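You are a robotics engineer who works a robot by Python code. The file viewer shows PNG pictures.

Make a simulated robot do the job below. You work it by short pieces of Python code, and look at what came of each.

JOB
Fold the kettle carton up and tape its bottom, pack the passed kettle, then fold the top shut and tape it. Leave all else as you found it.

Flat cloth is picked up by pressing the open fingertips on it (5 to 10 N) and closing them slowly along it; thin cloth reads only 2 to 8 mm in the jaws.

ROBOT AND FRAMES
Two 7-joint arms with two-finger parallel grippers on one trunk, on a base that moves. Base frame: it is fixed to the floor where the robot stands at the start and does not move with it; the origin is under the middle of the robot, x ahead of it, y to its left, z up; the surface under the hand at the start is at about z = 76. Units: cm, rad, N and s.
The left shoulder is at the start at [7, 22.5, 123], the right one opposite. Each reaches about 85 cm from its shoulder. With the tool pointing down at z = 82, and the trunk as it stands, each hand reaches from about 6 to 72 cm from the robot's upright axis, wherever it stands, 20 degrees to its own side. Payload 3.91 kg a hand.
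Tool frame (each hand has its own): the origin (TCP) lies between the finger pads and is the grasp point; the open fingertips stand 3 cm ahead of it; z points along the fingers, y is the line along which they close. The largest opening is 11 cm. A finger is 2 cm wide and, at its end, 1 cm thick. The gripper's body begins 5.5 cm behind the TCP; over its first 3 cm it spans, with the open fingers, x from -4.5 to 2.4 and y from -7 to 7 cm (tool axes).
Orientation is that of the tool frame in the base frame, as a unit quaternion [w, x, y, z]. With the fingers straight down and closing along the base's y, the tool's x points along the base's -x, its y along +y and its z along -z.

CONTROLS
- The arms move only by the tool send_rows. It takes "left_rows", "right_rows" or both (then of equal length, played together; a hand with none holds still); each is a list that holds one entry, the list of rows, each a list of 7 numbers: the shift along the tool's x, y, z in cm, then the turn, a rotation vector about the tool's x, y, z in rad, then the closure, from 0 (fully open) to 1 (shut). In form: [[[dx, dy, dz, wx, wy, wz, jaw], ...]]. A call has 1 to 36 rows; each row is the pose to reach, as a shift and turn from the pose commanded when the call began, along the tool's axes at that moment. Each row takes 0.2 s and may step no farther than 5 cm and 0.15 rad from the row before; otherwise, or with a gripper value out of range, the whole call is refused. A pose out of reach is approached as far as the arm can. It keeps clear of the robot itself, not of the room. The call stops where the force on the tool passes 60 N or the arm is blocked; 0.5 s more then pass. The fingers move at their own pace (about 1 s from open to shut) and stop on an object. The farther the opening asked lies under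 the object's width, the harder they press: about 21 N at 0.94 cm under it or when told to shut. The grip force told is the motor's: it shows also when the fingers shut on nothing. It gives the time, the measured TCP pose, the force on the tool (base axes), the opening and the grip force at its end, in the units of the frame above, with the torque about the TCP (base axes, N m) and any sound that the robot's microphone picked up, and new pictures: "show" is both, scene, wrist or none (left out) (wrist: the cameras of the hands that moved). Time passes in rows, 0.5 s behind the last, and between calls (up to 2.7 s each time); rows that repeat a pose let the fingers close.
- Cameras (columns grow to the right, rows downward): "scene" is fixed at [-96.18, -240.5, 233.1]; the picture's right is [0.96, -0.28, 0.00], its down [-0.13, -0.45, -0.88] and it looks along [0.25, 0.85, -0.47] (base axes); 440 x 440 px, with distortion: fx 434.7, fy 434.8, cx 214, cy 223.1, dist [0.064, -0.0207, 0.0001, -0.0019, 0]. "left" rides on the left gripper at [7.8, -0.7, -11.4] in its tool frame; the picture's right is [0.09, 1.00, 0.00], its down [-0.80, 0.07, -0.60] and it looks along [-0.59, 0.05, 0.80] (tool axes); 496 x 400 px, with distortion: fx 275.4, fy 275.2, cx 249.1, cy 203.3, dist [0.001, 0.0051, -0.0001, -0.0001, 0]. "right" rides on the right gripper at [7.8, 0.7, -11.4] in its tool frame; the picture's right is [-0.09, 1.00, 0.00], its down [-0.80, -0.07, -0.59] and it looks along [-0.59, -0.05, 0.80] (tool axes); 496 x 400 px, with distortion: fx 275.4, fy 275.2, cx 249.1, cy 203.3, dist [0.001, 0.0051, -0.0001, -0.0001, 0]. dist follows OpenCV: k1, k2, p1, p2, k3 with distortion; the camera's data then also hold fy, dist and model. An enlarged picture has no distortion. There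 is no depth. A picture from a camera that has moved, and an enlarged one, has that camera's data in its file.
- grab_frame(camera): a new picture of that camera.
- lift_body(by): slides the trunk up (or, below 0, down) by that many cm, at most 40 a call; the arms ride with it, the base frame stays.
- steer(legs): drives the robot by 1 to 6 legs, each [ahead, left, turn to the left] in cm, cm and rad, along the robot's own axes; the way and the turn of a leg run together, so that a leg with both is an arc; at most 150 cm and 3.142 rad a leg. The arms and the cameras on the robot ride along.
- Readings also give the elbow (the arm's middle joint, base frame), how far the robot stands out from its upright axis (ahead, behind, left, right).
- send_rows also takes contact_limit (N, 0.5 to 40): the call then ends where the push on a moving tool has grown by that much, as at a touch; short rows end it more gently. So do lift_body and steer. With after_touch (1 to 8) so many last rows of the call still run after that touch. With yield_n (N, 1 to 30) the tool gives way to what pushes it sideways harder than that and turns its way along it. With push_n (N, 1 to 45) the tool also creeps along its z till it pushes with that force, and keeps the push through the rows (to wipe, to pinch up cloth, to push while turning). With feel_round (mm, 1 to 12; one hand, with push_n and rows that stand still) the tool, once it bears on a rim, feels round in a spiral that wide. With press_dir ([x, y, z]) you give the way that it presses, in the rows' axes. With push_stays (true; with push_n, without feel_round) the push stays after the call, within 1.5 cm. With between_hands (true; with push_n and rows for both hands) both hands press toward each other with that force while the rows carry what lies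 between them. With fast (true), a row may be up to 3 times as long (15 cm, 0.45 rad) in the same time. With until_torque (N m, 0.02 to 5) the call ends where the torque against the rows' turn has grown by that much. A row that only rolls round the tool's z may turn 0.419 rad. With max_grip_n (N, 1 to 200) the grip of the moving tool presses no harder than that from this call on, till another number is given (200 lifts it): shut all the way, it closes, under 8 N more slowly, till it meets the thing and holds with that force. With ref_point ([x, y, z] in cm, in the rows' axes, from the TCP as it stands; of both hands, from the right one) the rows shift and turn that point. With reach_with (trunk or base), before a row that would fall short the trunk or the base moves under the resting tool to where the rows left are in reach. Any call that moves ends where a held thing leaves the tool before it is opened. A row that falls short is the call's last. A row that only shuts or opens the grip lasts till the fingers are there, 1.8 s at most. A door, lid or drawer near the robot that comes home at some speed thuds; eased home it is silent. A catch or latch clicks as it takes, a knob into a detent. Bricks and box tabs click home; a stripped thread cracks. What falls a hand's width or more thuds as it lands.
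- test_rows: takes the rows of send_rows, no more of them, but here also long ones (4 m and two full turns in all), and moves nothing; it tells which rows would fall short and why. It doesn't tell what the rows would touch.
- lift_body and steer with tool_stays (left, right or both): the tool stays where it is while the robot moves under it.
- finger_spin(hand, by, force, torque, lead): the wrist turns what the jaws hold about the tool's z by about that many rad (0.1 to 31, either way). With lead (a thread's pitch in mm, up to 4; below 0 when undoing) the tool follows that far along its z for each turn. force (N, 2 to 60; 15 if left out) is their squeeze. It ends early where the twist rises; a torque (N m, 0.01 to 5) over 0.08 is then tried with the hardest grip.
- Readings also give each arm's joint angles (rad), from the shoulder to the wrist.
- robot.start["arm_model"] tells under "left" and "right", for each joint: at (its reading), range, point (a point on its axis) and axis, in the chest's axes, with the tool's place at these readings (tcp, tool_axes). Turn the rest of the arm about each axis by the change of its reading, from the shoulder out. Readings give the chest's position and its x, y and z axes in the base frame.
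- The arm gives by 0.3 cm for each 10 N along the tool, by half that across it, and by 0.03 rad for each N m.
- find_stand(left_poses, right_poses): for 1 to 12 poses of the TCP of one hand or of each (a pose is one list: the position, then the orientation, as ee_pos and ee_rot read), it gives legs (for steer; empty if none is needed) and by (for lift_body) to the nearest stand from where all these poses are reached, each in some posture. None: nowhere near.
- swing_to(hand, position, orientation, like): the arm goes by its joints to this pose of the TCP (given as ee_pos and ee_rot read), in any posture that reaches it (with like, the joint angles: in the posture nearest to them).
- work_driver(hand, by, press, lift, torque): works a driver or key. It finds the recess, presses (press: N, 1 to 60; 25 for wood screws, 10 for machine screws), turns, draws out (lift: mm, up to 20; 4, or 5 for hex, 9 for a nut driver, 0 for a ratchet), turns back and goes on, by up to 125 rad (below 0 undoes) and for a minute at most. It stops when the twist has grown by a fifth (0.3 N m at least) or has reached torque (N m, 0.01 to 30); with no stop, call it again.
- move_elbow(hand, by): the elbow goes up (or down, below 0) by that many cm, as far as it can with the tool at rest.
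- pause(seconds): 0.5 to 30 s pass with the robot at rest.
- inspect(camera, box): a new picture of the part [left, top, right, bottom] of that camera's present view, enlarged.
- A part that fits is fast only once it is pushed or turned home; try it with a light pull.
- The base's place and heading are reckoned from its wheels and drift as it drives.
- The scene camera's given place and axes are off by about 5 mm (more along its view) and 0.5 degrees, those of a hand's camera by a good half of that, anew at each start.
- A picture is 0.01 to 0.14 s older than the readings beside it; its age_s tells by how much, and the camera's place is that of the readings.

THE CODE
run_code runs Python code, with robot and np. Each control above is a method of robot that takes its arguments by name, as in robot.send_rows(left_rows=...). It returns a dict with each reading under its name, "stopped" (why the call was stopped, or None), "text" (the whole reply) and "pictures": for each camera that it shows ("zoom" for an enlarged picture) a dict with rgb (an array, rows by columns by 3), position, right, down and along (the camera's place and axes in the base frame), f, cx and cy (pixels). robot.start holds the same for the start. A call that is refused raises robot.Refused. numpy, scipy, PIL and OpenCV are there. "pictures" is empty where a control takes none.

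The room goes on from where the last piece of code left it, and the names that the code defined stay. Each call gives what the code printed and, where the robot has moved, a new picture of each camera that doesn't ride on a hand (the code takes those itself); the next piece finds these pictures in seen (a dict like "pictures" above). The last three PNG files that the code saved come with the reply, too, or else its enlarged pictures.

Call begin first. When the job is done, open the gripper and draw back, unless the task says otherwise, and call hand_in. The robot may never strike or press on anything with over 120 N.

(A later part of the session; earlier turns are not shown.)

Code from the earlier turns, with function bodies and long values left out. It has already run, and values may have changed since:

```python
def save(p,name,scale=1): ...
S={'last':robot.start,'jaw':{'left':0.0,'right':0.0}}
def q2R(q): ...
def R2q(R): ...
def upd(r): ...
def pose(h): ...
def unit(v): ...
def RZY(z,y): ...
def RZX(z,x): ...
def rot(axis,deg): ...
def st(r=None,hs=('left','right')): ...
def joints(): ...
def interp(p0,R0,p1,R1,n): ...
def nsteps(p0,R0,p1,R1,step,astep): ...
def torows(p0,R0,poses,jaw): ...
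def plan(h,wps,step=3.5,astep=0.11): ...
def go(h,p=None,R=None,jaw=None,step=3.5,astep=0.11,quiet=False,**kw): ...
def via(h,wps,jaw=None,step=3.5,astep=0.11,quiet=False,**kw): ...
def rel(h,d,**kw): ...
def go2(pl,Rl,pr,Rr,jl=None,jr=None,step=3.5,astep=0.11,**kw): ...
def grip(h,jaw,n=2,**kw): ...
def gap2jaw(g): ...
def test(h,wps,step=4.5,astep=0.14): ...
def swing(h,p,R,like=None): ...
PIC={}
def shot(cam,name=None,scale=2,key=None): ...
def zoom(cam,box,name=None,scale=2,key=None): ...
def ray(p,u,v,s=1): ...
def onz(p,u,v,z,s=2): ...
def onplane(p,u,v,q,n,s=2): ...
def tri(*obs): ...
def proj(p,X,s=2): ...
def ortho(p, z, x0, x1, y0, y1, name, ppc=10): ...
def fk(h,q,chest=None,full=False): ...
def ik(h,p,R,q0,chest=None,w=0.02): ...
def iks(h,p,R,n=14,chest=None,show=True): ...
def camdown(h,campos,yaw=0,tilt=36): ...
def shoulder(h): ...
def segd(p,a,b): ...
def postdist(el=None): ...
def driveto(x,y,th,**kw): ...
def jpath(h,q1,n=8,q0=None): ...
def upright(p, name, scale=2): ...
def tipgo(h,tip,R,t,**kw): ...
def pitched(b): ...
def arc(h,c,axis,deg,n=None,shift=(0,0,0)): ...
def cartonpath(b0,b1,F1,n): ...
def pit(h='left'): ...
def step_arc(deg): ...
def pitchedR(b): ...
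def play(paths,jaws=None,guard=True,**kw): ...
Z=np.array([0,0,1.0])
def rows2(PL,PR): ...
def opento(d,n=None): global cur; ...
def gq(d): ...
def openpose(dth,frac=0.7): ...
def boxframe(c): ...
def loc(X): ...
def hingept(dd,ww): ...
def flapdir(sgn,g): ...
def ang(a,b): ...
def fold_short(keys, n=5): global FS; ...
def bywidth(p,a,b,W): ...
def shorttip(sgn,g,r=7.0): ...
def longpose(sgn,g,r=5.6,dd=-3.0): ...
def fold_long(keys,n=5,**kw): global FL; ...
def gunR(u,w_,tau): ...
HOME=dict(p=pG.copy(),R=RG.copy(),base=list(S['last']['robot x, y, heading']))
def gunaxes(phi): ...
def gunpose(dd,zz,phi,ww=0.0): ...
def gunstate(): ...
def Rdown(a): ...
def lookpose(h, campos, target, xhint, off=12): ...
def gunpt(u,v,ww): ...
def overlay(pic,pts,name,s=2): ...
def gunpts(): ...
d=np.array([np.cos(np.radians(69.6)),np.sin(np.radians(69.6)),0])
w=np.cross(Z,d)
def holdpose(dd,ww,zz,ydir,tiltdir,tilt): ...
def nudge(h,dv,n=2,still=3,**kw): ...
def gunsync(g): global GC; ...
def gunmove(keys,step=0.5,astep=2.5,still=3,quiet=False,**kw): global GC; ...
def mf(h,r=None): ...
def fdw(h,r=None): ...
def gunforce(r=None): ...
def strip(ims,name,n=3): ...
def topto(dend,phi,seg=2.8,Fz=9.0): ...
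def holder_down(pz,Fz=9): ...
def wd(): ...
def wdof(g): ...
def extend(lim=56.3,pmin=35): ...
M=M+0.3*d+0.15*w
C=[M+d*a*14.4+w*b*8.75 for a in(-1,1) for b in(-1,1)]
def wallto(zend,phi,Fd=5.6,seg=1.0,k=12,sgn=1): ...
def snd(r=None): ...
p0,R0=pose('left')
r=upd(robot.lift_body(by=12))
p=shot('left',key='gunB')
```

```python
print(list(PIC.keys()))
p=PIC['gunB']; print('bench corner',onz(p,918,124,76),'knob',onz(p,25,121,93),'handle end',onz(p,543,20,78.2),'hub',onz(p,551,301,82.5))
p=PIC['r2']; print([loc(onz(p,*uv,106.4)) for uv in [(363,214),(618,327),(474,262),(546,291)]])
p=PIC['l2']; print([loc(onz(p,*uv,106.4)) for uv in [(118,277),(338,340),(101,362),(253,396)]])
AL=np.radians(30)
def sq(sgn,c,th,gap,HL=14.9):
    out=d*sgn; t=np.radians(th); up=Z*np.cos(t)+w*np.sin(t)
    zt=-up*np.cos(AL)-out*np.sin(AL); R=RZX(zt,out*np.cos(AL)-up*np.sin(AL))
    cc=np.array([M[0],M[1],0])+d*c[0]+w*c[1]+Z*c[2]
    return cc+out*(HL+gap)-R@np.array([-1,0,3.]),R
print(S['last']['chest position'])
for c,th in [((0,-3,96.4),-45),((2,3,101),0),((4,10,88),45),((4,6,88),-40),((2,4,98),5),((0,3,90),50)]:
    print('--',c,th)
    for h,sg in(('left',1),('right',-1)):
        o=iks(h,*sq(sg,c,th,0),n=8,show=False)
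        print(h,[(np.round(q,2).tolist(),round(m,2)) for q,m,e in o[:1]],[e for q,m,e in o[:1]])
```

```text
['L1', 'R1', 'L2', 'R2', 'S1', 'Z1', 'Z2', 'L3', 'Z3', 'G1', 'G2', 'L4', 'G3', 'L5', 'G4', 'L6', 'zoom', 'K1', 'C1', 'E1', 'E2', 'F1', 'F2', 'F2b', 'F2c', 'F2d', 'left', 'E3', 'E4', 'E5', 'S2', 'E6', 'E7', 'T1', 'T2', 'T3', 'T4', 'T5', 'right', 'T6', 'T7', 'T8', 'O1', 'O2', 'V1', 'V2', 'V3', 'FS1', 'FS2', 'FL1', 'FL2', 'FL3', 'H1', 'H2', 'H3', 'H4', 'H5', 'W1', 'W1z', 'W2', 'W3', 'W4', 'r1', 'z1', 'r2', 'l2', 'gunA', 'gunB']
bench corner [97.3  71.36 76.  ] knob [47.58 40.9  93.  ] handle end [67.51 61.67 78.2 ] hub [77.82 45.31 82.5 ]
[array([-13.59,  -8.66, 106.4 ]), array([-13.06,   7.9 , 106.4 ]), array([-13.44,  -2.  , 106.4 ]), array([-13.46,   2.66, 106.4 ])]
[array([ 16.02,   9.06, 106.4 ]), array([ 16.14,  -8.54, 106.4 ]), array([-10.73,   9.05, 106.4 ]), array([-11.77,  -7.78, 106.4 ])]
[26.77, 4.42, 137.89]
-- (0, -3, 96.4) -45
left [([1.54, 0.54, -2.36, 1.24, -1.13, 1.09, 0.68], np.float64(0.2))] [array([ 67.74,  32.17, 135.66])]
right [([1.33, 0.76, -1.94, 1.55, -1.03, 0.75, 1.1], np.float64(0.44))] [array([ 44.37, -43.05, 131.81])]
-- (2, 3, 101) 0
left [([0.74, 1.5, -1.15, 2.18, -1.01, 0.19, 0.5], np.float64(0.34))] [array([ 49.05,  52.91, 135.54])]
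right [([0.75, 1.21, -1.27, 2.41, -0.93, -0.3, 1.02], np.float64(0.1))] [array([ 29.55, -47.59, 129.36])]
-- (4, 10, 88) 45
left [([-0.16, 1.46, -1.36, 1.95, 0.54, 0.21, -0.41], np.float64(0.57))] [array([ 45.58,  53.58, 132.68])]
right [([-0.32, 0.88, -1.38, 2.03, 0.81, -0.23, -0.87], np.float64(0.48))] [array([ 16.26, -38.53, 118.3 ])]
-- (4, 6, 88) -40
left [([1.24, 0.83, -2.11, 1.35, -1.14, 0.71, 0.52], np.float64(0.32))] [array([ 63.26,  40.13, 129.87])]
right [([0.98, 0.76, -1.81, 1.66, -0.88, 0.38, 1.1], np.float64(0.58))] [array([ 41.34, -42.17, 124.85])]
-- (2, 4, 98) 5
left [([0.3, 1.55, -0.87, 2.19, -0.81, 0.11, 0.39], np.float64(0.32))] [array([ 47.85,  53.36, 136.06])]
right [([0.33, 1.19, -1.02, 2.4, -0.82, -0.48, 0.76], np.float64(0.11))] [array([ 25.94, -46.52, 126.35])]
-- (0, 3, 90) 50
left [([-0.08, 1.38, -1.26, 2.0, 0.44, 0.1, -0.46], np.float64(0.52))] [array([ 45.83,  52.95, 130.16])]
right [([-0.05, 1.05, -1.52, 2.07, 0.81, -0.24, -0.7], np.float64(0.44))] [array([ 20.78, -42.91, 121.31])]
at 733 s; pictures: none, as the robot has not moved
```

```python
M=M+1.3*d-0.1*w
r=upd(robot.lift_body(by=3))
c0=(0,-3,96.4)
go2(*sq(1,(0,-1,110),-20,7),*sq(-1,(0,-1,110),-20,5),jl=gap2jaw(7),jr=gap2jaw(7))
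go2(*sq(1,(0,-3,100),-45,4),*sq(-1,(0,-3,100),-45,4),step=2)
C=[M+d*a*14.75+w*b*9 for a in(-1,1) for b in(-1,1)]
pts=C+[c-Z*k for c in C for k in (10,21.4,30.4)]
overlay(shot('left',key='l2'),pts,'l.png'); overlay(shot('right',key='r2'),pts,'r.png'); zoom('scene',[300,180,380,265],'z.png')
print(postdist())
```

```text
l p [69.47, 24.51, 112.16] z [-0.45 -0.36 -0.82] y [ 0.88 -0.33 -0.34] F [-1.1, 0.1, -0.2] T [-0.01, -0.03, -0.01] gap 7.01 g 0.2
r p [53.29, -18.94, 112.05] z [-0.11  0.58 -0.81] y [-0.88  0.32  0.35] F [-0.5, 0.0, -0.5] T [0.01, 0.0, 0.03] gap 6.91 g 0.1
   left joints allow a turn about the tool's z of: [4.014, -2.443] | right joints allow a turn about the tool's z of: [1.745, -4.189] | stops so far: 2
l p [70.3, 22.17, 104.96] z [-0.66 -0.29 -0.69] y [ 0.75 -0.28 -0.6 ] F [-0.2, 0.3, 0.6] T [0.0, -0.01, 0.02] gap 7.01 g 0.2
r p [55.79, -18.92, 103.26] z [-0.35  0.67 -0.66] y [-0.71  0.26  0.65] F [0.2, -0.1, 0.6] T [0.0, 0.02, 0.03] gap 6.91 g 0.1
   left hand out of reach, approached as far as the arm can: row 1 (row 1: joint 1, 2 at its end (1 is at the shoulder); short by 1.9 cm and 0.07 rad) | left joints allow a turn about the tool's z of: [4.014, -1.92] | right joints allow a turn about the tool's z of: [1.92, -4.363] | stops so far: 2
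32.15915207196849
at 741 s; pictures: scene, l.png, r.png, z.png
```

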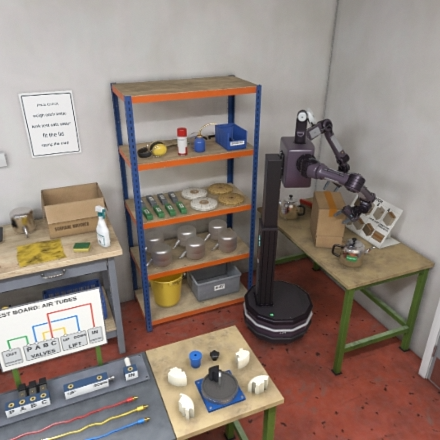

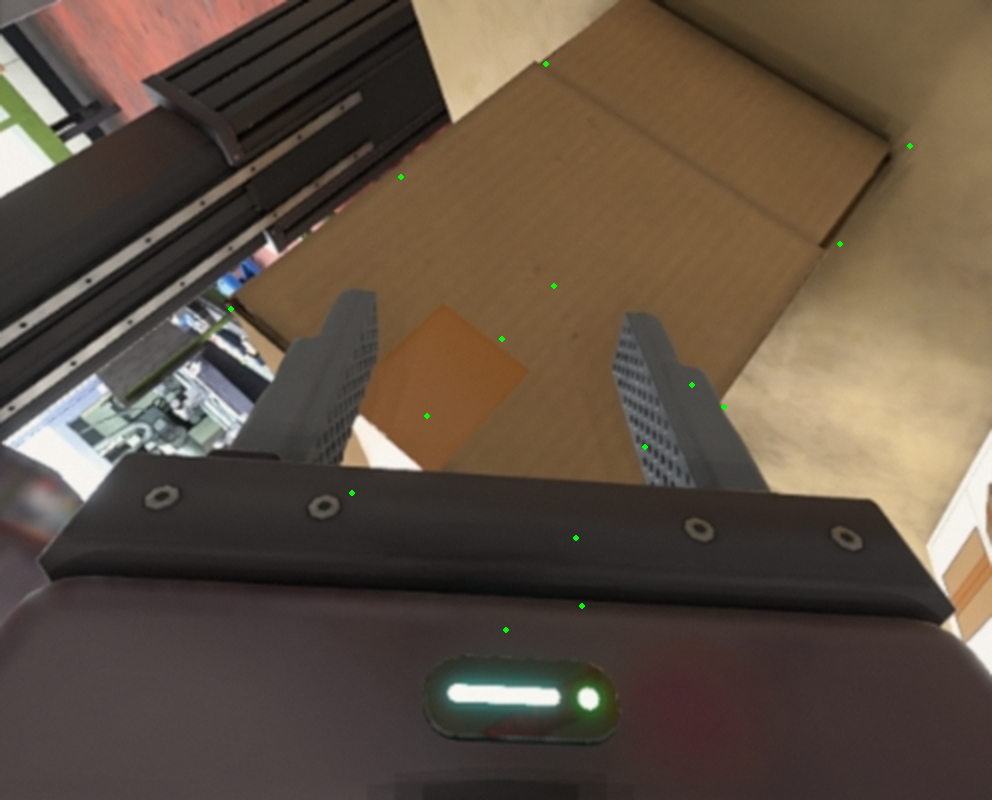

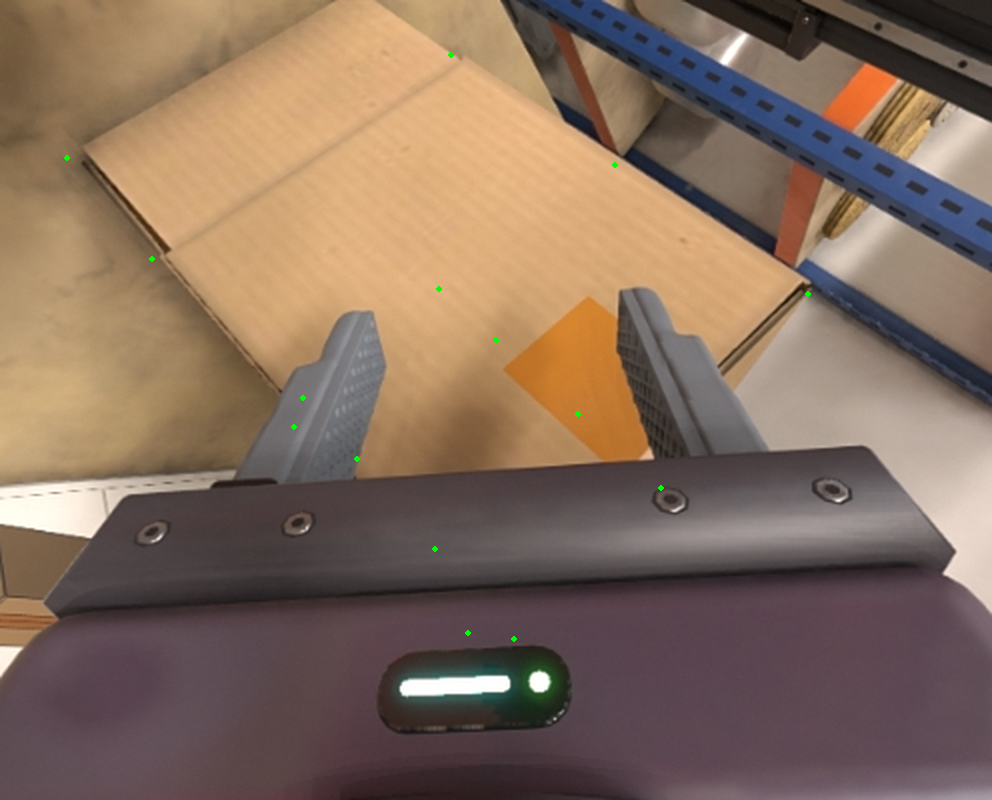

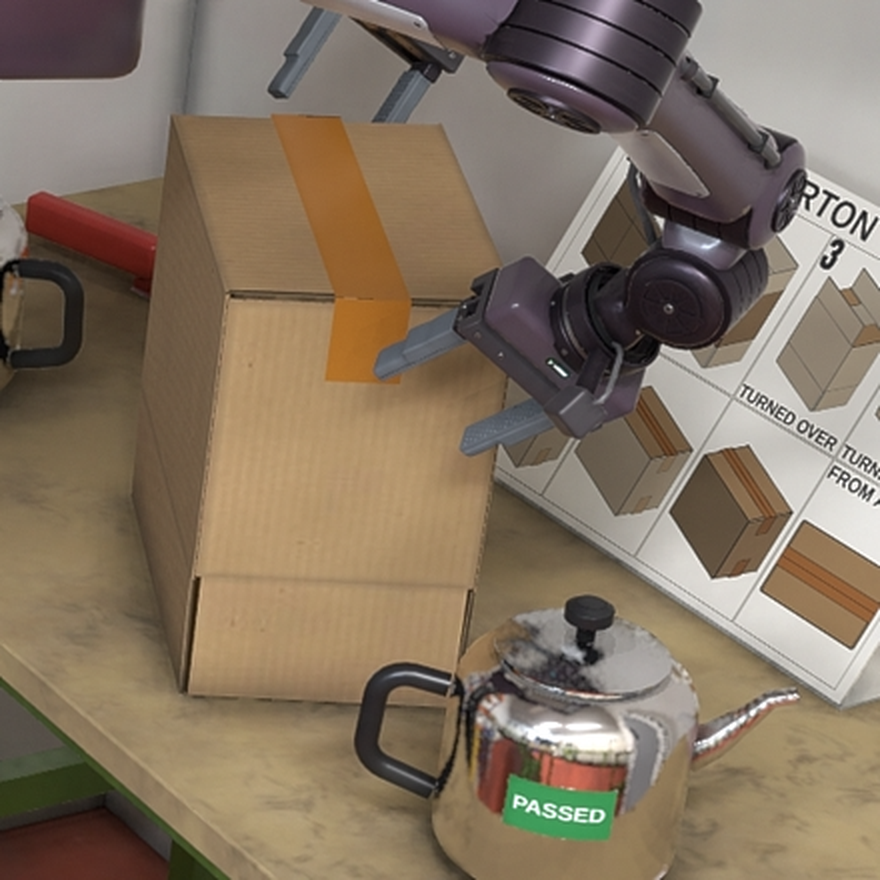

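```python
print(S['last']['left_joint angles'],S['last']['left_elbow'],S['last']['right_joint angles'],S['last']['right_elbow'],S['last']['chest position'])
iks('left',*sq(1,(0,-3,100),-45,4))
r=upd(robot.move_elbow(hand='left',by=-10)); st(r,('left',)); print(r['left_joint angles'],r['left_elbow'])
```

```text
[-1.15, 2.546, 0.206, 1.583, -0.403, 1.134, 1.04] [65.58, 34.74, 148.93] [1.583, 0.876, -2.194, 1.756, -0.845, 0.747, 1.194] [42.09, -45.3, 139.65] [26.89, 4.38, 140.73]
left [ 1.59  0.54 -2.52  1.17 -1.15  1.2   0.53] margin 0.04 elbow [ 67.91  32.19 139.66]
l p [70.32, 22.16, 104.97] z [-0.66 -0.29 -0.69] y [ 0.75 -0.28 -0.6 ] F [0.1, 0.7, 0.5] T [0.0, 0.0, 0.0] gap 7.01 g 0.0
   left hand out of reach, approached as far as the arm can: row 1 | stops so far: 2
[-1.15, 2.546, 0.206, 1.583, -0.403, 1.134, 1.04] [65.58, 34.74, 148.93]
at 742 s; pictures: scene
```

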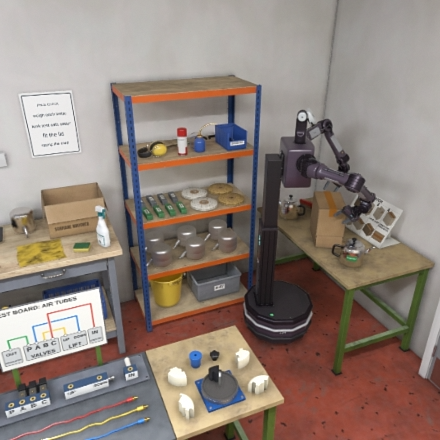

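```python
P1=sq(1,(0,0,114),-15,12)
go('left',*P1); print(S['last']['left_joint angles'])
o=iks('left',*P1)
```

```text
l p [70.25, 29.83, 115.93] z [-0.38 -0.39 -0.84] y [ 0.91 -0.34 -0.26] F [1.1, 0.2, 0.4] T [0.01, 0.05, 0.03] gap 7.01 g 0.0
   left joints allow a turn about the tool's z of: [3.84, -2.618] | stops so far: 2
[-0.452, 2.307, -0.143, 1.897, -0.599, 0.986, 0.679]
left [-0.49  2.15  0.04  1.86 -0.91  0.92  0.53] margin 0.42 elbow [ 54.06  46.81 154.21]
left [2.29 0.16 2.4  1.84 1.06 0.88 1.51] margin 0.17 elbow [ 62.7   25.19 158.82]
left [ 2.25  1.31 -2.43  1.76 -1.45  0.7   0.32] margin 0.02 elbow [ 53.52  50.56 145.19]
at 745 s; pictures: scene
```

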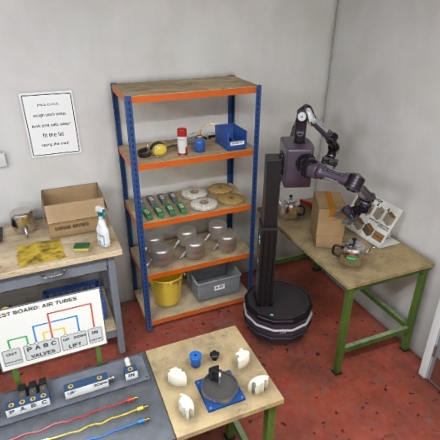

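```python
r=upd(robot.lift_body(by=-1.5,tool_stays='both'))
go('left',*sq(1,(0,-1,98),0,4),step=2.5); print(S['last']['left_joint angles'],S['last']['left_elbow'])
r=upd(robot.move_elbow(hand='left',by=-14)); print(r['left_joint angles'],r['left_elbow'],snd())
test('left',[sq(1,(0,-3,97),t,4) for t in (-15,-30,-45)])
```

```text
l p [67.77, 22.2, 100.06] z [-0.17 -0.47 -0.87] y [ 0.94 -0.35  0.  ] F [0.0, 0.1, -0.9] T [0.02, -0.02, 0.0] gap 7.01 g 0.1
   left joints allow a turn about the tool's z of: [3.84, -2.443] | stops so far: 2
[-0.949, 2.129, 0.099, 1.981, -0.291, 0.4, 0.665] [58.82, 45.79, 147.16]
[-1.11, 1.88, 0.457, 1.969, -0.642, 0.342, 0.508] [55.16, 49.68, 141.59] ['left hand out of reach, approached as far as the arm can: row 1']
left hand would fall short: row 2, 3 (row 2: joint 1, 2 at its end (1 is at the shoulder); short by 0.5 cm and 0.14 rad; another posture of the arm reaches the last pose; with reach_with the robot looks for a place from which the rows are in reach)
at 749 s; pictures: scene
```

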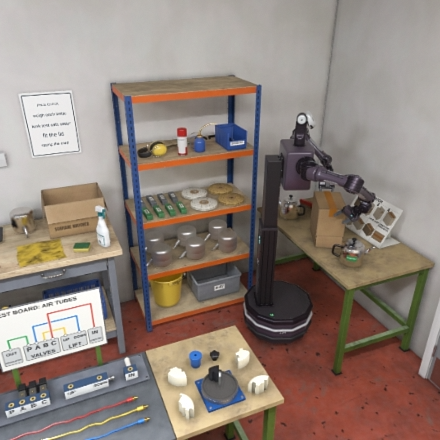

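```python
P1=sq(1,(0,0,107),8,9)
go('left',*P1,step=2.5); q0=np.array(S['last']['left_joint angles']); print(q0,S['last']['left_elbow'])
q1,e=ik('left',*P1,np.array([0.9,1.3,-1.3,2.1,-1.0,0.3,0.5]),w=0.002); print(q1,e,fk('left',q1,None,True)[2][3])
for t in np.linspace(0,1,7):
    p,R,pts=fk('left',q0+(q1-q0)*t,None,True); print(round(t,2),loc(p),pts[3])
```

```text
l p [68.31, 27.38, 109.0] z [-0.06 -0.52 -0.85] y [ 0.93 -0.34  0.14] F [-0.1, -0.3, -0.4] T [0.01, 0.04, 0.02] gap 7.01 g 0.1
   left joints allow a turn about the tool's z of: [3.142, -2.793] | stops so far: 2
[-0.7   1.35  0.58  2.05 -1.28  0.28  0.21] [43.8, 53.5, 133.87]
[ 0.63  1.7  -0.94  2.08 -0.96  0.4   0.31] 6.274968249251096e-05 [ 45.69  53.89 141.7 ]
0.0 [ 26.4    0.6  109.17] [ 43.71  53.91 133.9 ]
0.17 [ 24.17  -0.46 109.12] [ 45.71  53.61 134.56]
0.33 [ 22.99  -0.98 109.11] [ 47.14  53.4  135.79]
0.5 [ 22.83  -1.09 109.09] [ 47.88  53.32 137.37]
0.67 [ 23.52  -0.88 109.08] [ 47.87  53.39 139.05]
0.83 [ 24.78  -0.41 109.08] [ 47.11  53.59 140.57]
1.0 [ 26.27   0.29 109.08] [ 45.69  53.89 141.7 ]
at 751 s; pictures: scene
```

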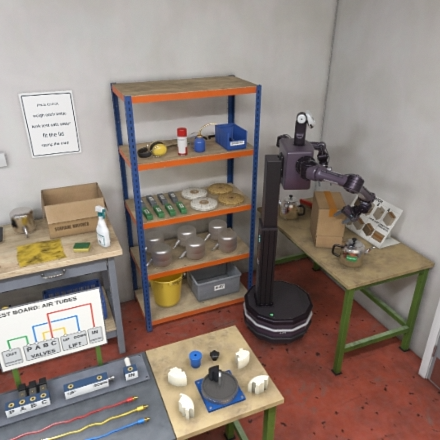

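```python
W=[sq(1,(0,-1,100),5,5)]+[sq(1,(0,-3,97),t,4) for t in (-5,-15,-30,-45)]
r=test('left',W)
if 'every row' in r['text']:
    via('left',W,step=2.5); print(S['last']['left_joint angles'],S['last']['left_elbow'])
```

```text
left hand would fall short: row 4, 5 (row 4: joint 1, 2 at its end (1 is at the shoulder); short by 0.5 cm and 0.14 rad; another posture of the arm reaches the last pose; with reach_with the robot looks for a place from which the rows are in reach)
at 751 s; pictures: scene
```

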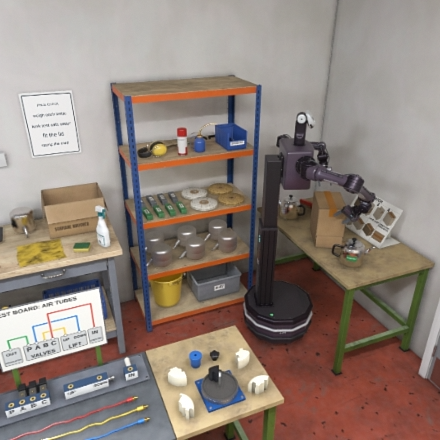

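```python
q1,e=ik('left',*P1,np.array([1.3,1.6,-1.6,2.1,-1.0,0.3,0.4]),w=0.0005); print(q1,e)
print([np.round(loc(fk('left',q0+(q1-q0)*t)[0]),1).tolist() for t in np.linspace(0,1,5)])
swing('left',*P1,like=[float(x) for x in q1]); print(S['last']['left_joint angles'],S['last']['left_elbow'])
r=test('left',W)
if 'every row' in r['text']:
    via('left',W,step=2.5); print(S['last']['left_joint angles'],S['last']['left_elbow'])
```

```text
[ 1.07  1.67 -1.34  2.07 -1.03  0.38  0.29] 1.581123301934162e-05
[[26.4, 0.6, 109.2], [23.1, -0.9, 109.2], [22.8, -1.2, 109.3], [24.4, -0.7, 109.3], [26.3, 0.3, 109.1]]
l p [68.32, 27.15, 109.21] z [-0.06 -0.51 -0.86] y [ 0.93 -0.35  0.14] F [0.3, 0.8, -0.3] T [-0.03, -0.03, -0.01] gap 7.01 g 0.1
   stops so far: 2
[-0.712, 1.374, 0.513, 2.032, -1.21, 0.255, 0.185] [44.01, 53.93, 136.46]
every row is in reach
l p [69.78, 21.2, 99.31] z [-0.33 -0.4  -0.86] y [ 0.92 -0.35 -0.19] F [0.2, 0.7, -0.4] T [-0.01, -0.01, -0.04] gap 7.01 g 0.0
   left hand out of reach, approached as far as the arm can: row 4 (row 4: joint 1, 2 at its end (1 is at the shoulder); short by 0.2 cm and 0.07 rad) | left joints allow a turn about the tool's z of: [4.014, -1.92] | stops so far: 2
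[-1.143, 2.552, -0.005, 1.772, 0.103, 0.609, 1.051] [65.72, 35.03, 149.55]
at 758 s; pictures: scene
```

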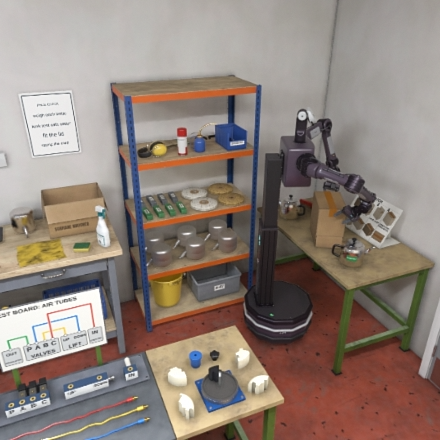

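```python
P1=sq(1,(0,0,107),8,13)
go('left',*sq(1,(0,-1,101),0,7),quiet=True); go('left',*P1); q0=np.array(S['last']['left_joint angles']); print(q0)
P2=sq(1,(0,-1,100),-42,10)
o=iks('left',*P2)
q1=o[0][0]
for t in np.linspace(0,1,9):
    p,R,pts=fk('left',q0+(q1-q0)*t,None,True); print(round(t,2),loc(p+3*R[:,2]),R[:,2],pts[3])
```

```text
l p [69.64, 30.98, 109.03] z [-0.06 -0.51 -0.86] y [ 0.93 -0.35  0.14] F [1.2, -0.1, -0.3] T [-0.05, 0.01, 0.0] gap 7.01 g 0.0
   left joints allow a turn about the tool's z of: [3.84, -2.793] | stops so far: 2
[-0.48  2.29 -0.49  2.01  0.02  0.6   0.6 ]
left [ 1.58  0.64 -2.55  1.12 -1.24  1.15  0.32] margin 0.02 elbow [ 67.03  35.16 139.99]
0.0 [ 28.82   0.22 106.5 ] [-0.06 -0.51 -0.86] [ 54.58  44.85 157.43]
0.12 [ 35.14   3.57 104.78] [ 0.   -0.54 -0.84] [ 49.72  49.77 154.21]
0.25 [ 35.48   7.36 100.83] [-0.02 -0.62 -0.79] [ 46.8   52.84 148.81]
0.38 [31.3   9.69 96.51] [-0.1  -0.72 -0.69] [ 46.5   53.83 142.58]
0.5 [25.33 10.47 93.51] [-0.25 -0.79 -0.57] [ 48.84  52.77 137.02]
0.62 [20.48 10.22 92.32] [-0.43 -0.77 -0.47] [ 53.22  49.92 133.43]
0.75 [18.79  8.79 92.65] [-0.61 -0.66 -0.45] [ 58.55  45.7  132.67]
0.88 [20.86  5.33 94.69] [-0.71 -0.48 -0.51] [ 63.56  40.61 134.97]
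1.0 [25.76 -0.66 99.63] [-0.72 -0.27 -0.64] [ 67.03  35.16 139.99]
at 761 s; pictures: scene
```

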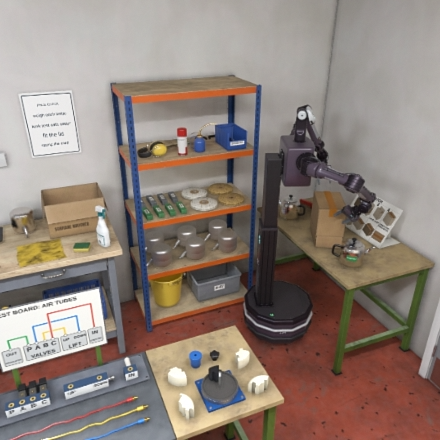

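```python
def jl(): print(np.round(S['last']['left_joint angles'],2),S['last']['left_elbow'],'post %.0f'%postdist(),snd())
go('left',*sq(1,(0,-2,108),28,9),quiet=True); jl()
upd(robot.move_elbow(hand='left',by=-30)); jl()
```

```text
[-0.35  2.2  -0.66  2.18  0.25  0.33  0.4 ] [51.9, 46.83, 156.53] post 27 []
[ 1.84  1.9  -2.18  2.15 -0.82  0.23 -0.01] [38.54, 54.53, 138.01] post 23 ['left hand out of reach, approached as far as the arm can: row 1']
at 766 s; pictures: scene
```

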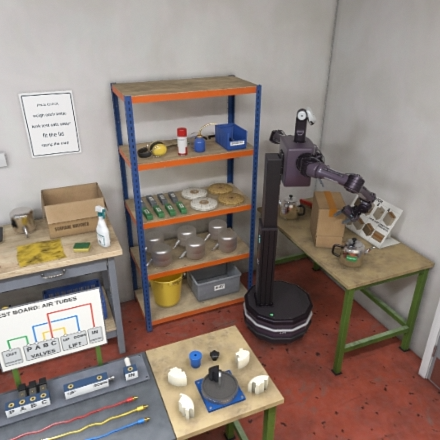

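```python
W=[sq(1,(0,-2,100),10,5)]+[sq(1,(0,-3,97),t,4) for t in (-5,-15,-30,-43)]
r=test('left',W)
if 'every row' in r['text']:
    for pw in W:
        r=go('left',*pw,step=2.5,quiet=True); jl()
        if r['stopped'] or 'out of reach' in r['text']: break
```

```text
every row is in reach
[ 1.72  1.47 -2.33  2.   -0.68  0.21  0.3 ] [50.69, 52.44, 140.64] post 27 []
[ 1.53  1.2  -2.16  1.78 -0.8   0.38  0.48] [57.51, 48.19, 139.66] post 29 []
[ 1.52  1.06 -2.15  1.63 -0.92  0.51  0.53] [60.56, 45.39, 139.11] post 30 []
[ 1.49  0.82 -2.19  1.36 -1.11  0.77  0.52] [64.32, 39.25, 138.43] post 32 []
[ 1.45  0.57 -2.35  1.07 -1.27  1.07  0.4 ] [67.33, 32.98, 136.67] post 33 []
at 773 s; pictures: scene
```

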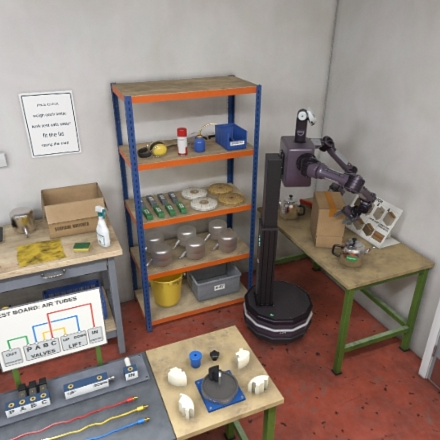

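```python
c0=np.array([0,-2.6,96.4]); th0=-43
go2(*sq(1,c0,th0,1.0),*sq(-1,c0,th0,1.0),step=1.5)
def nudge2(dl,dr,n=2,still=3,**kw):
    a={}
    for h,dv in(('left',dl),('right',dr)):
        R=pose(h)[1]; rows=[[float(x) for x in R.T@np.array(dv,float)*i/n]+[0,0,0,S['jaw'][h]] for i in range(1,n+1)]
        a[h+'_rows']=[rows+[rows[-1]]*still]
    return upd(robot.send_rows(**a,**kw))
def closein(F=5,stp=0.2,nmax=12):
    for k in range(nmax):
        fl,fr=fdw('left'),fdw('right')
        if min(fl[0],-fr[0])>F: break
        s=stp if max(fl[0],-fr[0])<1.5 else stp*0.4
        nudge2(-d*s,d*s)
        print(k,'L',fdw('left'),'R',fdw('right'),'tips',[round(loc(pose(h)[0]+pose(h)[1]@np.array([-1,0,3.]))[0],2) for h in('left','right')])
closein()
def turnpath(keys,th0,n_per=None):
    # keys: (dd,ww,z,theta)
    G=[]; c=np.array(keys[0],float)
    for k in keys[1:]:
        k=np.array(k,float); n=max(1,int(np.ceil(np.linalg.norm((k-c)[:3])/1.5)),int(np.ceil(abs(k[3]-c[3])/4.5)))
        G+=[c+(k-c)*i/n for i in range(1,n+1)]; c=k
    return G
K1=[(0,-2.6,96.4,-43),(0,-2.6,100.4,-43),(1,3,101,2),(2,8.5,92,47),(2,8.5,89.5,47)]
G=turnpath(K1,th0); print(len(G))
print(robot.test_rows(**rows2([sq(1,g[:3],g[3],0) for g in G],[sq(-1,g[:3],g[3],0) for g in G]))['text'])
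```

```text
l p [69.55, 18.14, 97.95] z [-0.73 -0.27 -0.63] y [ 0.69 -0.25 -0.68] F [0.1, 0.1, -1.0] T [-0.03, 0.0, -0.01] gap 7.01 g 0.1
r p [56.8, -15.92, 97.82] z [-0.38  0.67 -0.63] y [-0.69  0.26  0.68] F [-0.2, 0.5, 1.0] T [-0.01, 0.0, 0.01] gap 6.91 g 0.1
   left joints allow a turn about the tool's z of: [3.84, -2.618] | right joints allow a turn about the tool's z of: [2.094, -4.363] | stops so far: 2
0 L [ 0.03  0.02 -0.21] R [-0.   -0.16 -0.12] tips [np.float64(15.76), np.float64(-15.53)]
1 L [-0.06 -0.05 -0.15] R [ 0.32  0.32 -0.09] tips [np.float64(15.59), np.float64(-15.51)]
2 L [ 0.68  0.12 -0.14] R [-0.09  0.15 -0.09] tips [np.float64(15.34), np.float64(-15.22)]
3 L [-0.12 -0.25  0.12] R [-0.45 -0.28 -0.08] tips [np.float64(15.14), np.float64(-15.08)]
4 L [0.32 0.03 0.26] R [-0.84 -0.17  0.07] tips [np.float64(14.98), np.float64(-14.84)]
5 L [ 3.89  0.05 -0.17] R [-3.86 -0.25  0.35] tips [np.float64(14.96), np.float64(-14.94)]
6 L [ 5.84 -0.24 -0.18] R [-6.05  0.   -0.03] tips [np.float64(14.97), np.float64(-14.94)]
25
every row is in reach
at 782 s; pictures: scene
```

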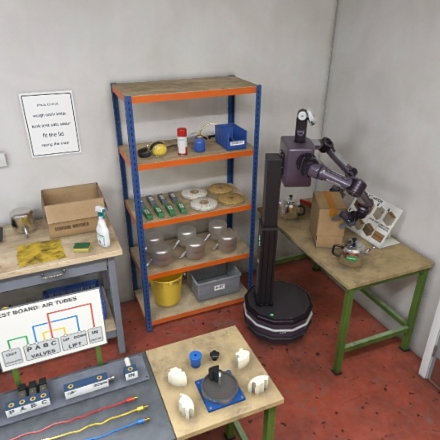

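```python
TC=np.array([0,-2.6,96.4,-43.])
def cpt(g): return np.array([M[0],M[1],0])+d*g[0]+w*g[1]+Z*g[2]
def twohand(keys,F=9,still=2,**kw):
    global TC
    G=turnpath([TC]+list(keys),0); G+=[G[-1]]*still
    a={}
    for h in('left','right'):
        R=pose(h)[1]
        a[h+'_rows']=[[[float(x) for x in np.r_[R.T@(cpt(g)-cpt(TC)),R.T@(-d*np.radians(g[3]-TC[3])),S['jaw'][h]]] for g in G]]
    pr,Rr=pose('right')
    r=upd(robot.send_rows(**a,between_hands=True,push_n=F,ref_point=[float(x) for x in Rr.T@(cpt(TC)-pr)],**kw))
    TC=G[-1].copy()
    print('TC',TC,'L',fdw('left'),'R',fdw('right'),'tips',[loc(pose(h)[0]+pose(h)[1]@np.array([-1,0,3.])) for h in('left','right')],r['stopped'],snd())
    return r
twohand([(0,-2.6,100.4,-43)])
zoom('scene',[300,180,380,265],'z.png')
```

```text
TC [  0.   -2.6 100.4 -43. ] L [ 8.71 -0.13 -0.2 ] R [-8.35  0.05  0.04] tips [array([ 14.96,  -2.81, 100.33]), array([-14.8 ,  -2.49, 100.15])] None []
at 784 s; pictures: scene, z.png
```

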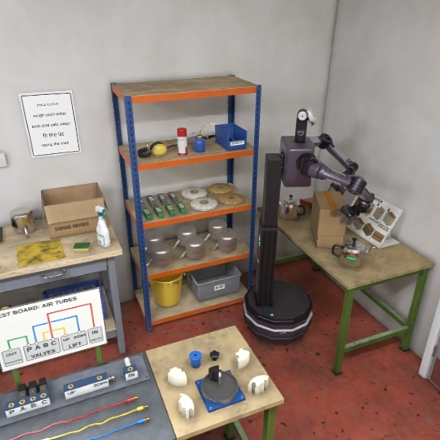

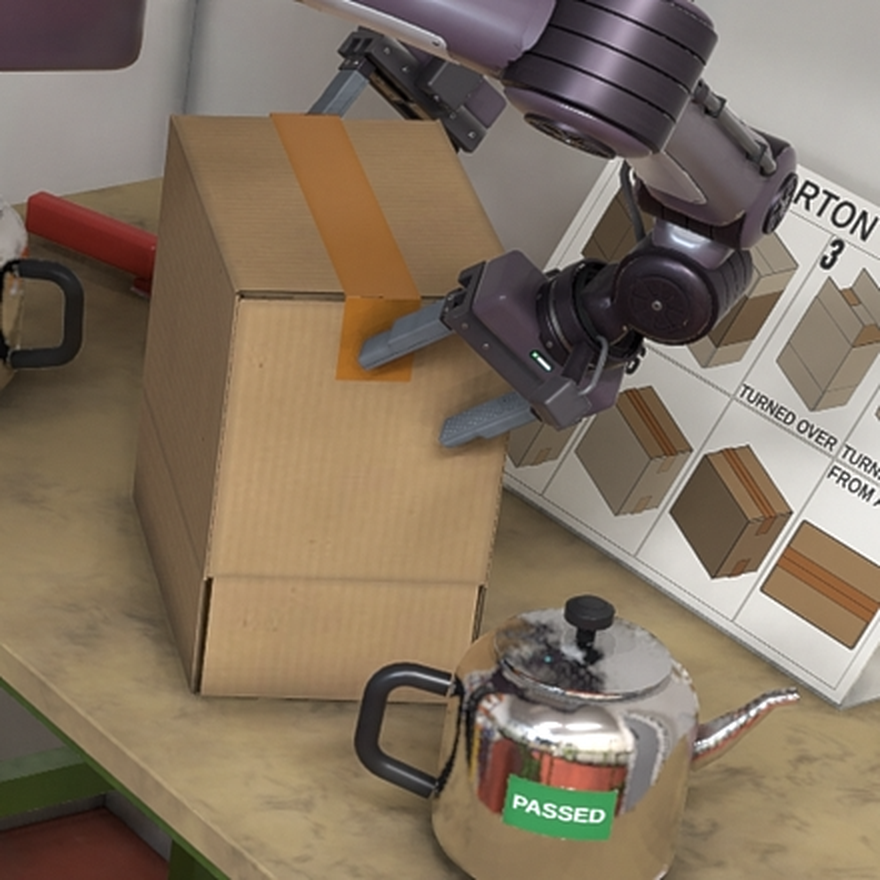

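```python
nudge2(d*1.0,-d*1.0)
go2(*sq(1,c0,th0,0.6),*sq(-1,c0,th0,0.6),step=1.5)
TC=np.array([0,-2.6,96.4,-43.])
closein(F=4)
twohand([TC.copy()],F=12,still=8)
twohand([TC.copy(),TC.copy(),TC+[0,0,0.3,0],TC+[0,0,0.7,0],TC+[0,0,1.2,0]],F=12,still=4)
zoom('scene',[300,180,380,265],'z.png')
```

```text
l p [69.35, 17.95, 97.85] z [-0.73 -0.26 -0.63] y [ 0.68 -0.25 -0.68] F [-1.0, -0.7, 1.1] T [0.02, -0.02, -0.01] gap 7.01 g 0.1
r p [57.08, -15.63, 97.95] z [-0.38  0.67 -0.63] y [-0.68  0.25  0.68] F [0.5, -0.4, -0.5] T [0.02, -0.02, 0.03] gap 6.91 g 0.1
   left joints allow a turn about the tool's z of: [3.84, -2.618] | right joints allow a turn about the tool's z of: [2.094, -4.363] | stops so far: 2
0 L [-0.    0.03  0.03] R [ 0.15 -0.31  0.31] tips [np.float64(15.18), np.float64(-15.15)]
1 L [ 0.01  0.13 -0.26] R [ 0.08 -0.04  0.  ] tips [np.float64(15.17), np.float64(-15.01)]
2 L [ 0.3  -0.43  0.08] R [ 0.11 -0.16  0.06] tips [np.float64(15.01), np.float64(-14.86)]
3 L [ 3.3  -0.41  0.2 ] R [-3.16  0.01 -0.17] tips [np.float64(14.97), np.float64(-14.86)]
4 L [ 5.3   0.61 -0.2 ] R [-5.21  0.06 -0.5 ] tips [np.float64(14.95), np.float64(-14.85)]
TC [  0.   -2.6  96.4 -43. ] L [11.25 -0.19 -0.29] R [-11.36  -0.18   0.09] tips [array([14.83, -2.43, 96.24]), array([-14.76,  -2.61,  96.33])] None []
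TC [  0.   -2.6  97.6 -43. ] L [11.72  0.22 -0.07] R [-11.7    0.    -0.09] tips [array([14.95, -2.47, 97.52]), array([-14.79,  -2.67,  97.59])] None []
at 795 s; pictures: scene, z.png
```

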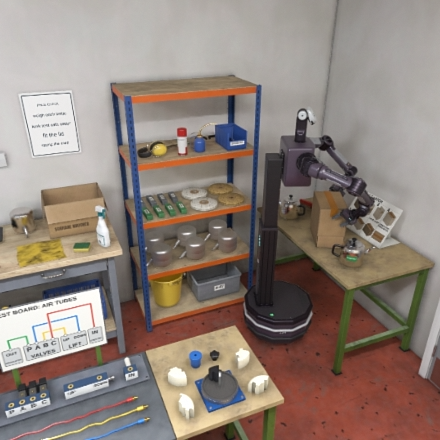

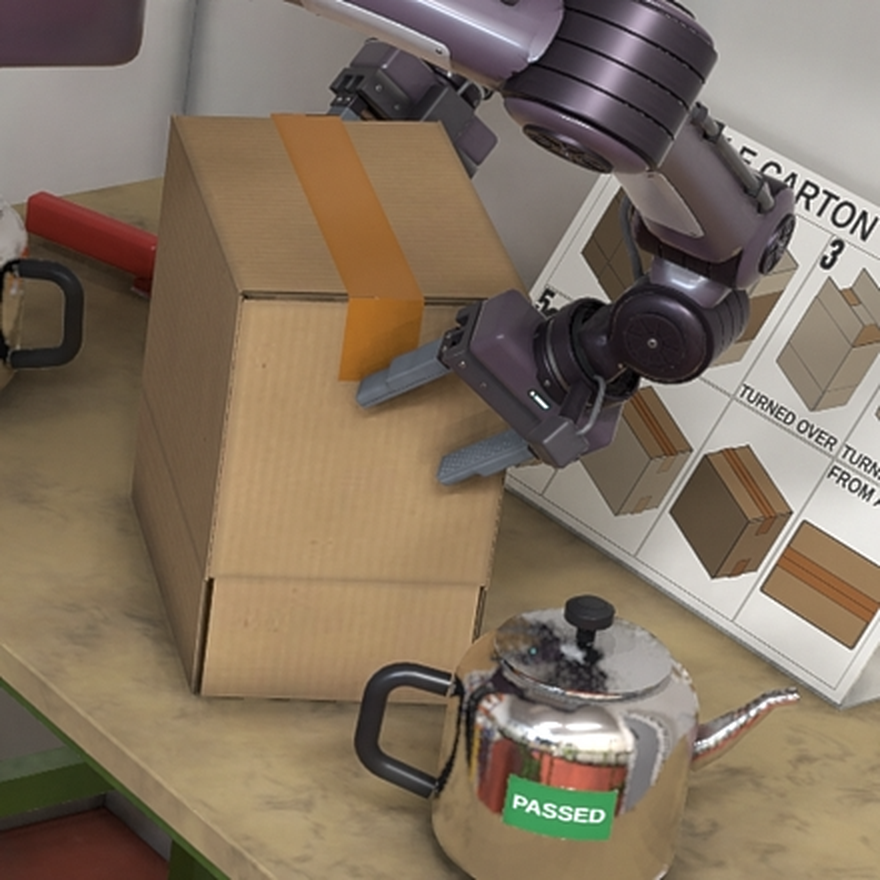

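```python
print(S['last']['text'])
for k in range(3):
    r=nudge2([0,0,0.4],[0,0,0.4],n=2,still=2)
    print('L',fdw('left'),'R',fdw('right'),[loc(pose(h)[0]+pose(h)[1]@np.array([-1,0,3.])) for h in('left','right')],r['left_torque'],r['right_torque'],snd())
zoom('scene',[300,180,380,265],'z.png')
```

```text
t: 795.3
left_ee_pos: [69.08, 17.34, 99.07]
left_ee_rot: [-0.158, 0.684, 0.592, -0.396]
left_ft_force: [4.8, 11.5, 0.6]
left_mean force: [3.88, 11.06, -0.07]
left_torque: [0.08, -0.02, -0.35]
left_finger_gap: 7.01
left_gripper_force: 0.1
left_joint angles: [1.447, 0.6, -2.25, 1.21, -1.218, 0.963, 0.578]
left_elbow: [67.13, 33.45, 136.94]
right_ee_pos: [57.28, -14.99, 99.14]
right_ee_rot: [-0.01, -0.438, 0.792, 0.426]
right_ft_force: [-3.5, -10.8, 0.5]
right_mean force: [-4.08, -10.97, -0.09]
right_torque: [-0.04, 0.0, 0.35]
right_finger_gap: 6.91
right_gripper_force: 0.0
right_joint angles: [1.365, 0.709, -2.065, 1.569, -0.864, 0.719, 1.185]
right_elbow: [45.98, -42.29, 135.45]
left joints allow a turn about the tool's z of: [3.84, -2.443]
right joints allow a turn about the tool's z of: [2.094, -4.538]
trunk travel left (down, up): [-90.9, 3.1]
robot x, y, heading: [26.3, 4.65, -0.248]
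stands out: [57.9, 26.5, 46.1, 48.6]
chest position: [27.03, 4.44, 141.37]
chest axes: [[0.9695, -0.2451, -0.0045], [0.2451, 0.9695, -0.0003], [0.0044, -0.0009, 1.0]]
stops so far: 2
L [12.67  0.15 -0.5 ] R [-12.56  -0.69  -0.01] [array([14.87, -2.47, 97.78]), array([-14.83,  -2.62,  97.92])] [0.04, 0.01, -0.34] [0.01, -0.03, 0.34] []
L [11.42  0.08 -0.68] R [-11.06   0.26  -0.43] [array([14.91, -2.45, 98.12]), array([-14.73,  -2.65,  98.33])] [0.02, 0.01, -0.3] [-0.04, -0.03, 0.31] []
L [11.31 -0.09 -0.31] R [-12.24   0.36  -0.29] [array([14.92, -2.39, 98.48]), array([-14.76,  -2.74,  98.71])] [0.05, 0.01, -0.34] [-0.02, 0.0, 0.37] []
at 798 s; pictures: scene, z.png
```

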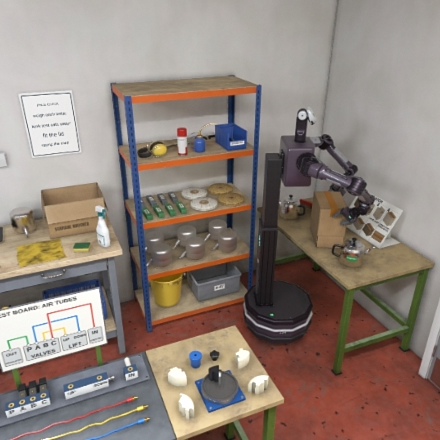

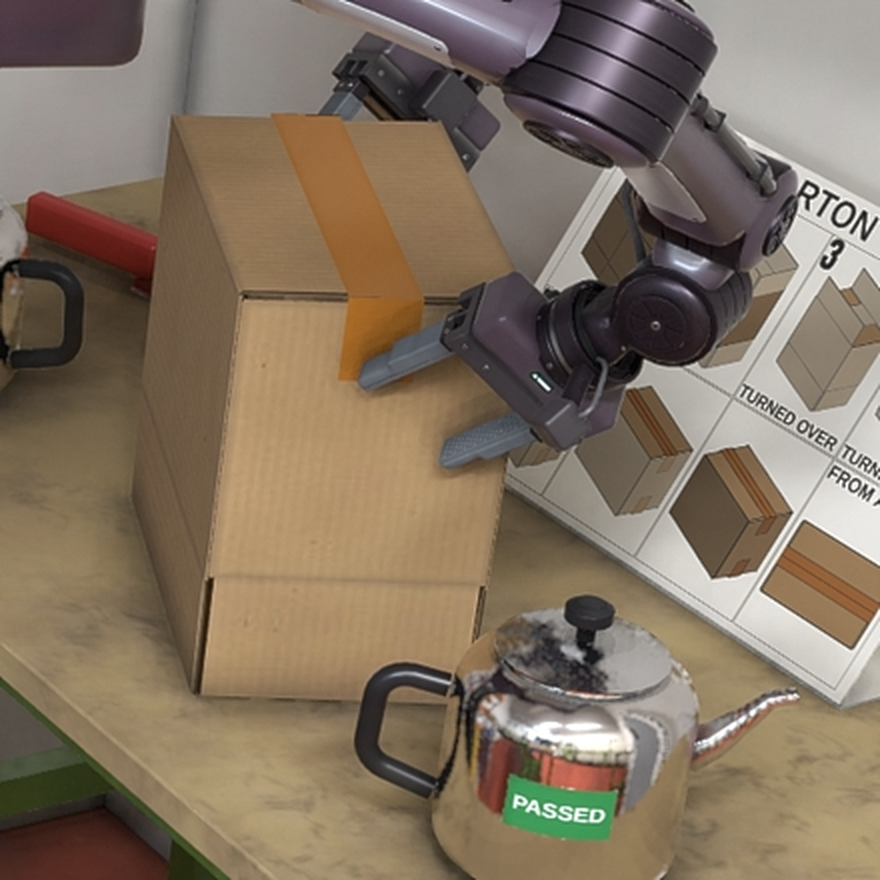

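```python
def rep(r): print('L',fdw('left'),'R',fdw('right'),[loc(pose(h)[0]+pose(h)[1]@np.array([-1,0,3.])) for h in('left','right')],r['left_torque'],r['right_torque'],snd())
for dv in ([0,0,-0.3],[0,0,-0.3],[0,0,-0.6],0.5*w,0.5*w):
    r=nudge2(dv,dv,n=1,still=1); rep(r)
a=zoom('right',[150,100,350,240],'r.png'); zoom('scene',[300,180,380,265],'z.png')
```

```text
L [12.73 -0.39  0.4 ] R [-12.97  -0.13   0.1 ] [array([14.98, -2.57, 98.33]), array([-14.79,  -2.62,  98.55])] [0.04, 0.01, -0.42] [0.01, 0.01, 0.38] []
L [13.74 -0.22  0.2 ] R [-12.92   0.32   0.5 ] [array([15.05, -2.55, 98.06]), array([-14.63,  -2.66,  98.18])] [0.01, -0.02, -0.38] [0.01, 0.01, 0.37] []
L [12.41 -0.08  0.9 ] R [-12.62  -0.21  -0.1 ] [array([14.94, -2.56, 97.47]), array([-14.69,  -2.61,  97.54])] [0.03, 0.02, -0.37] [-0.06, 0.05, 0.38] []
L [12.72 -0.07 -0.1 ] R [-13.38  -1.03   0.7 ] [array([14.96, -2.04, 97.47]), array([-14.86,  -2.12,  97.6 ])] [0.04, -0.03, -0.4] [-0.05, -0.01, 0.31] []
L [14.27 -0.78  0.3 ] R [-13.69   0.67  -1.2 ] [array([14.95, -1.42, 97.35]), array([-14.74,  -1.66,  97.58])] [0.09, 0.02, -0.38] [-0.05, 0.05, 0.38] []
at 801 s; pictures: scene, r.png, z.png
```

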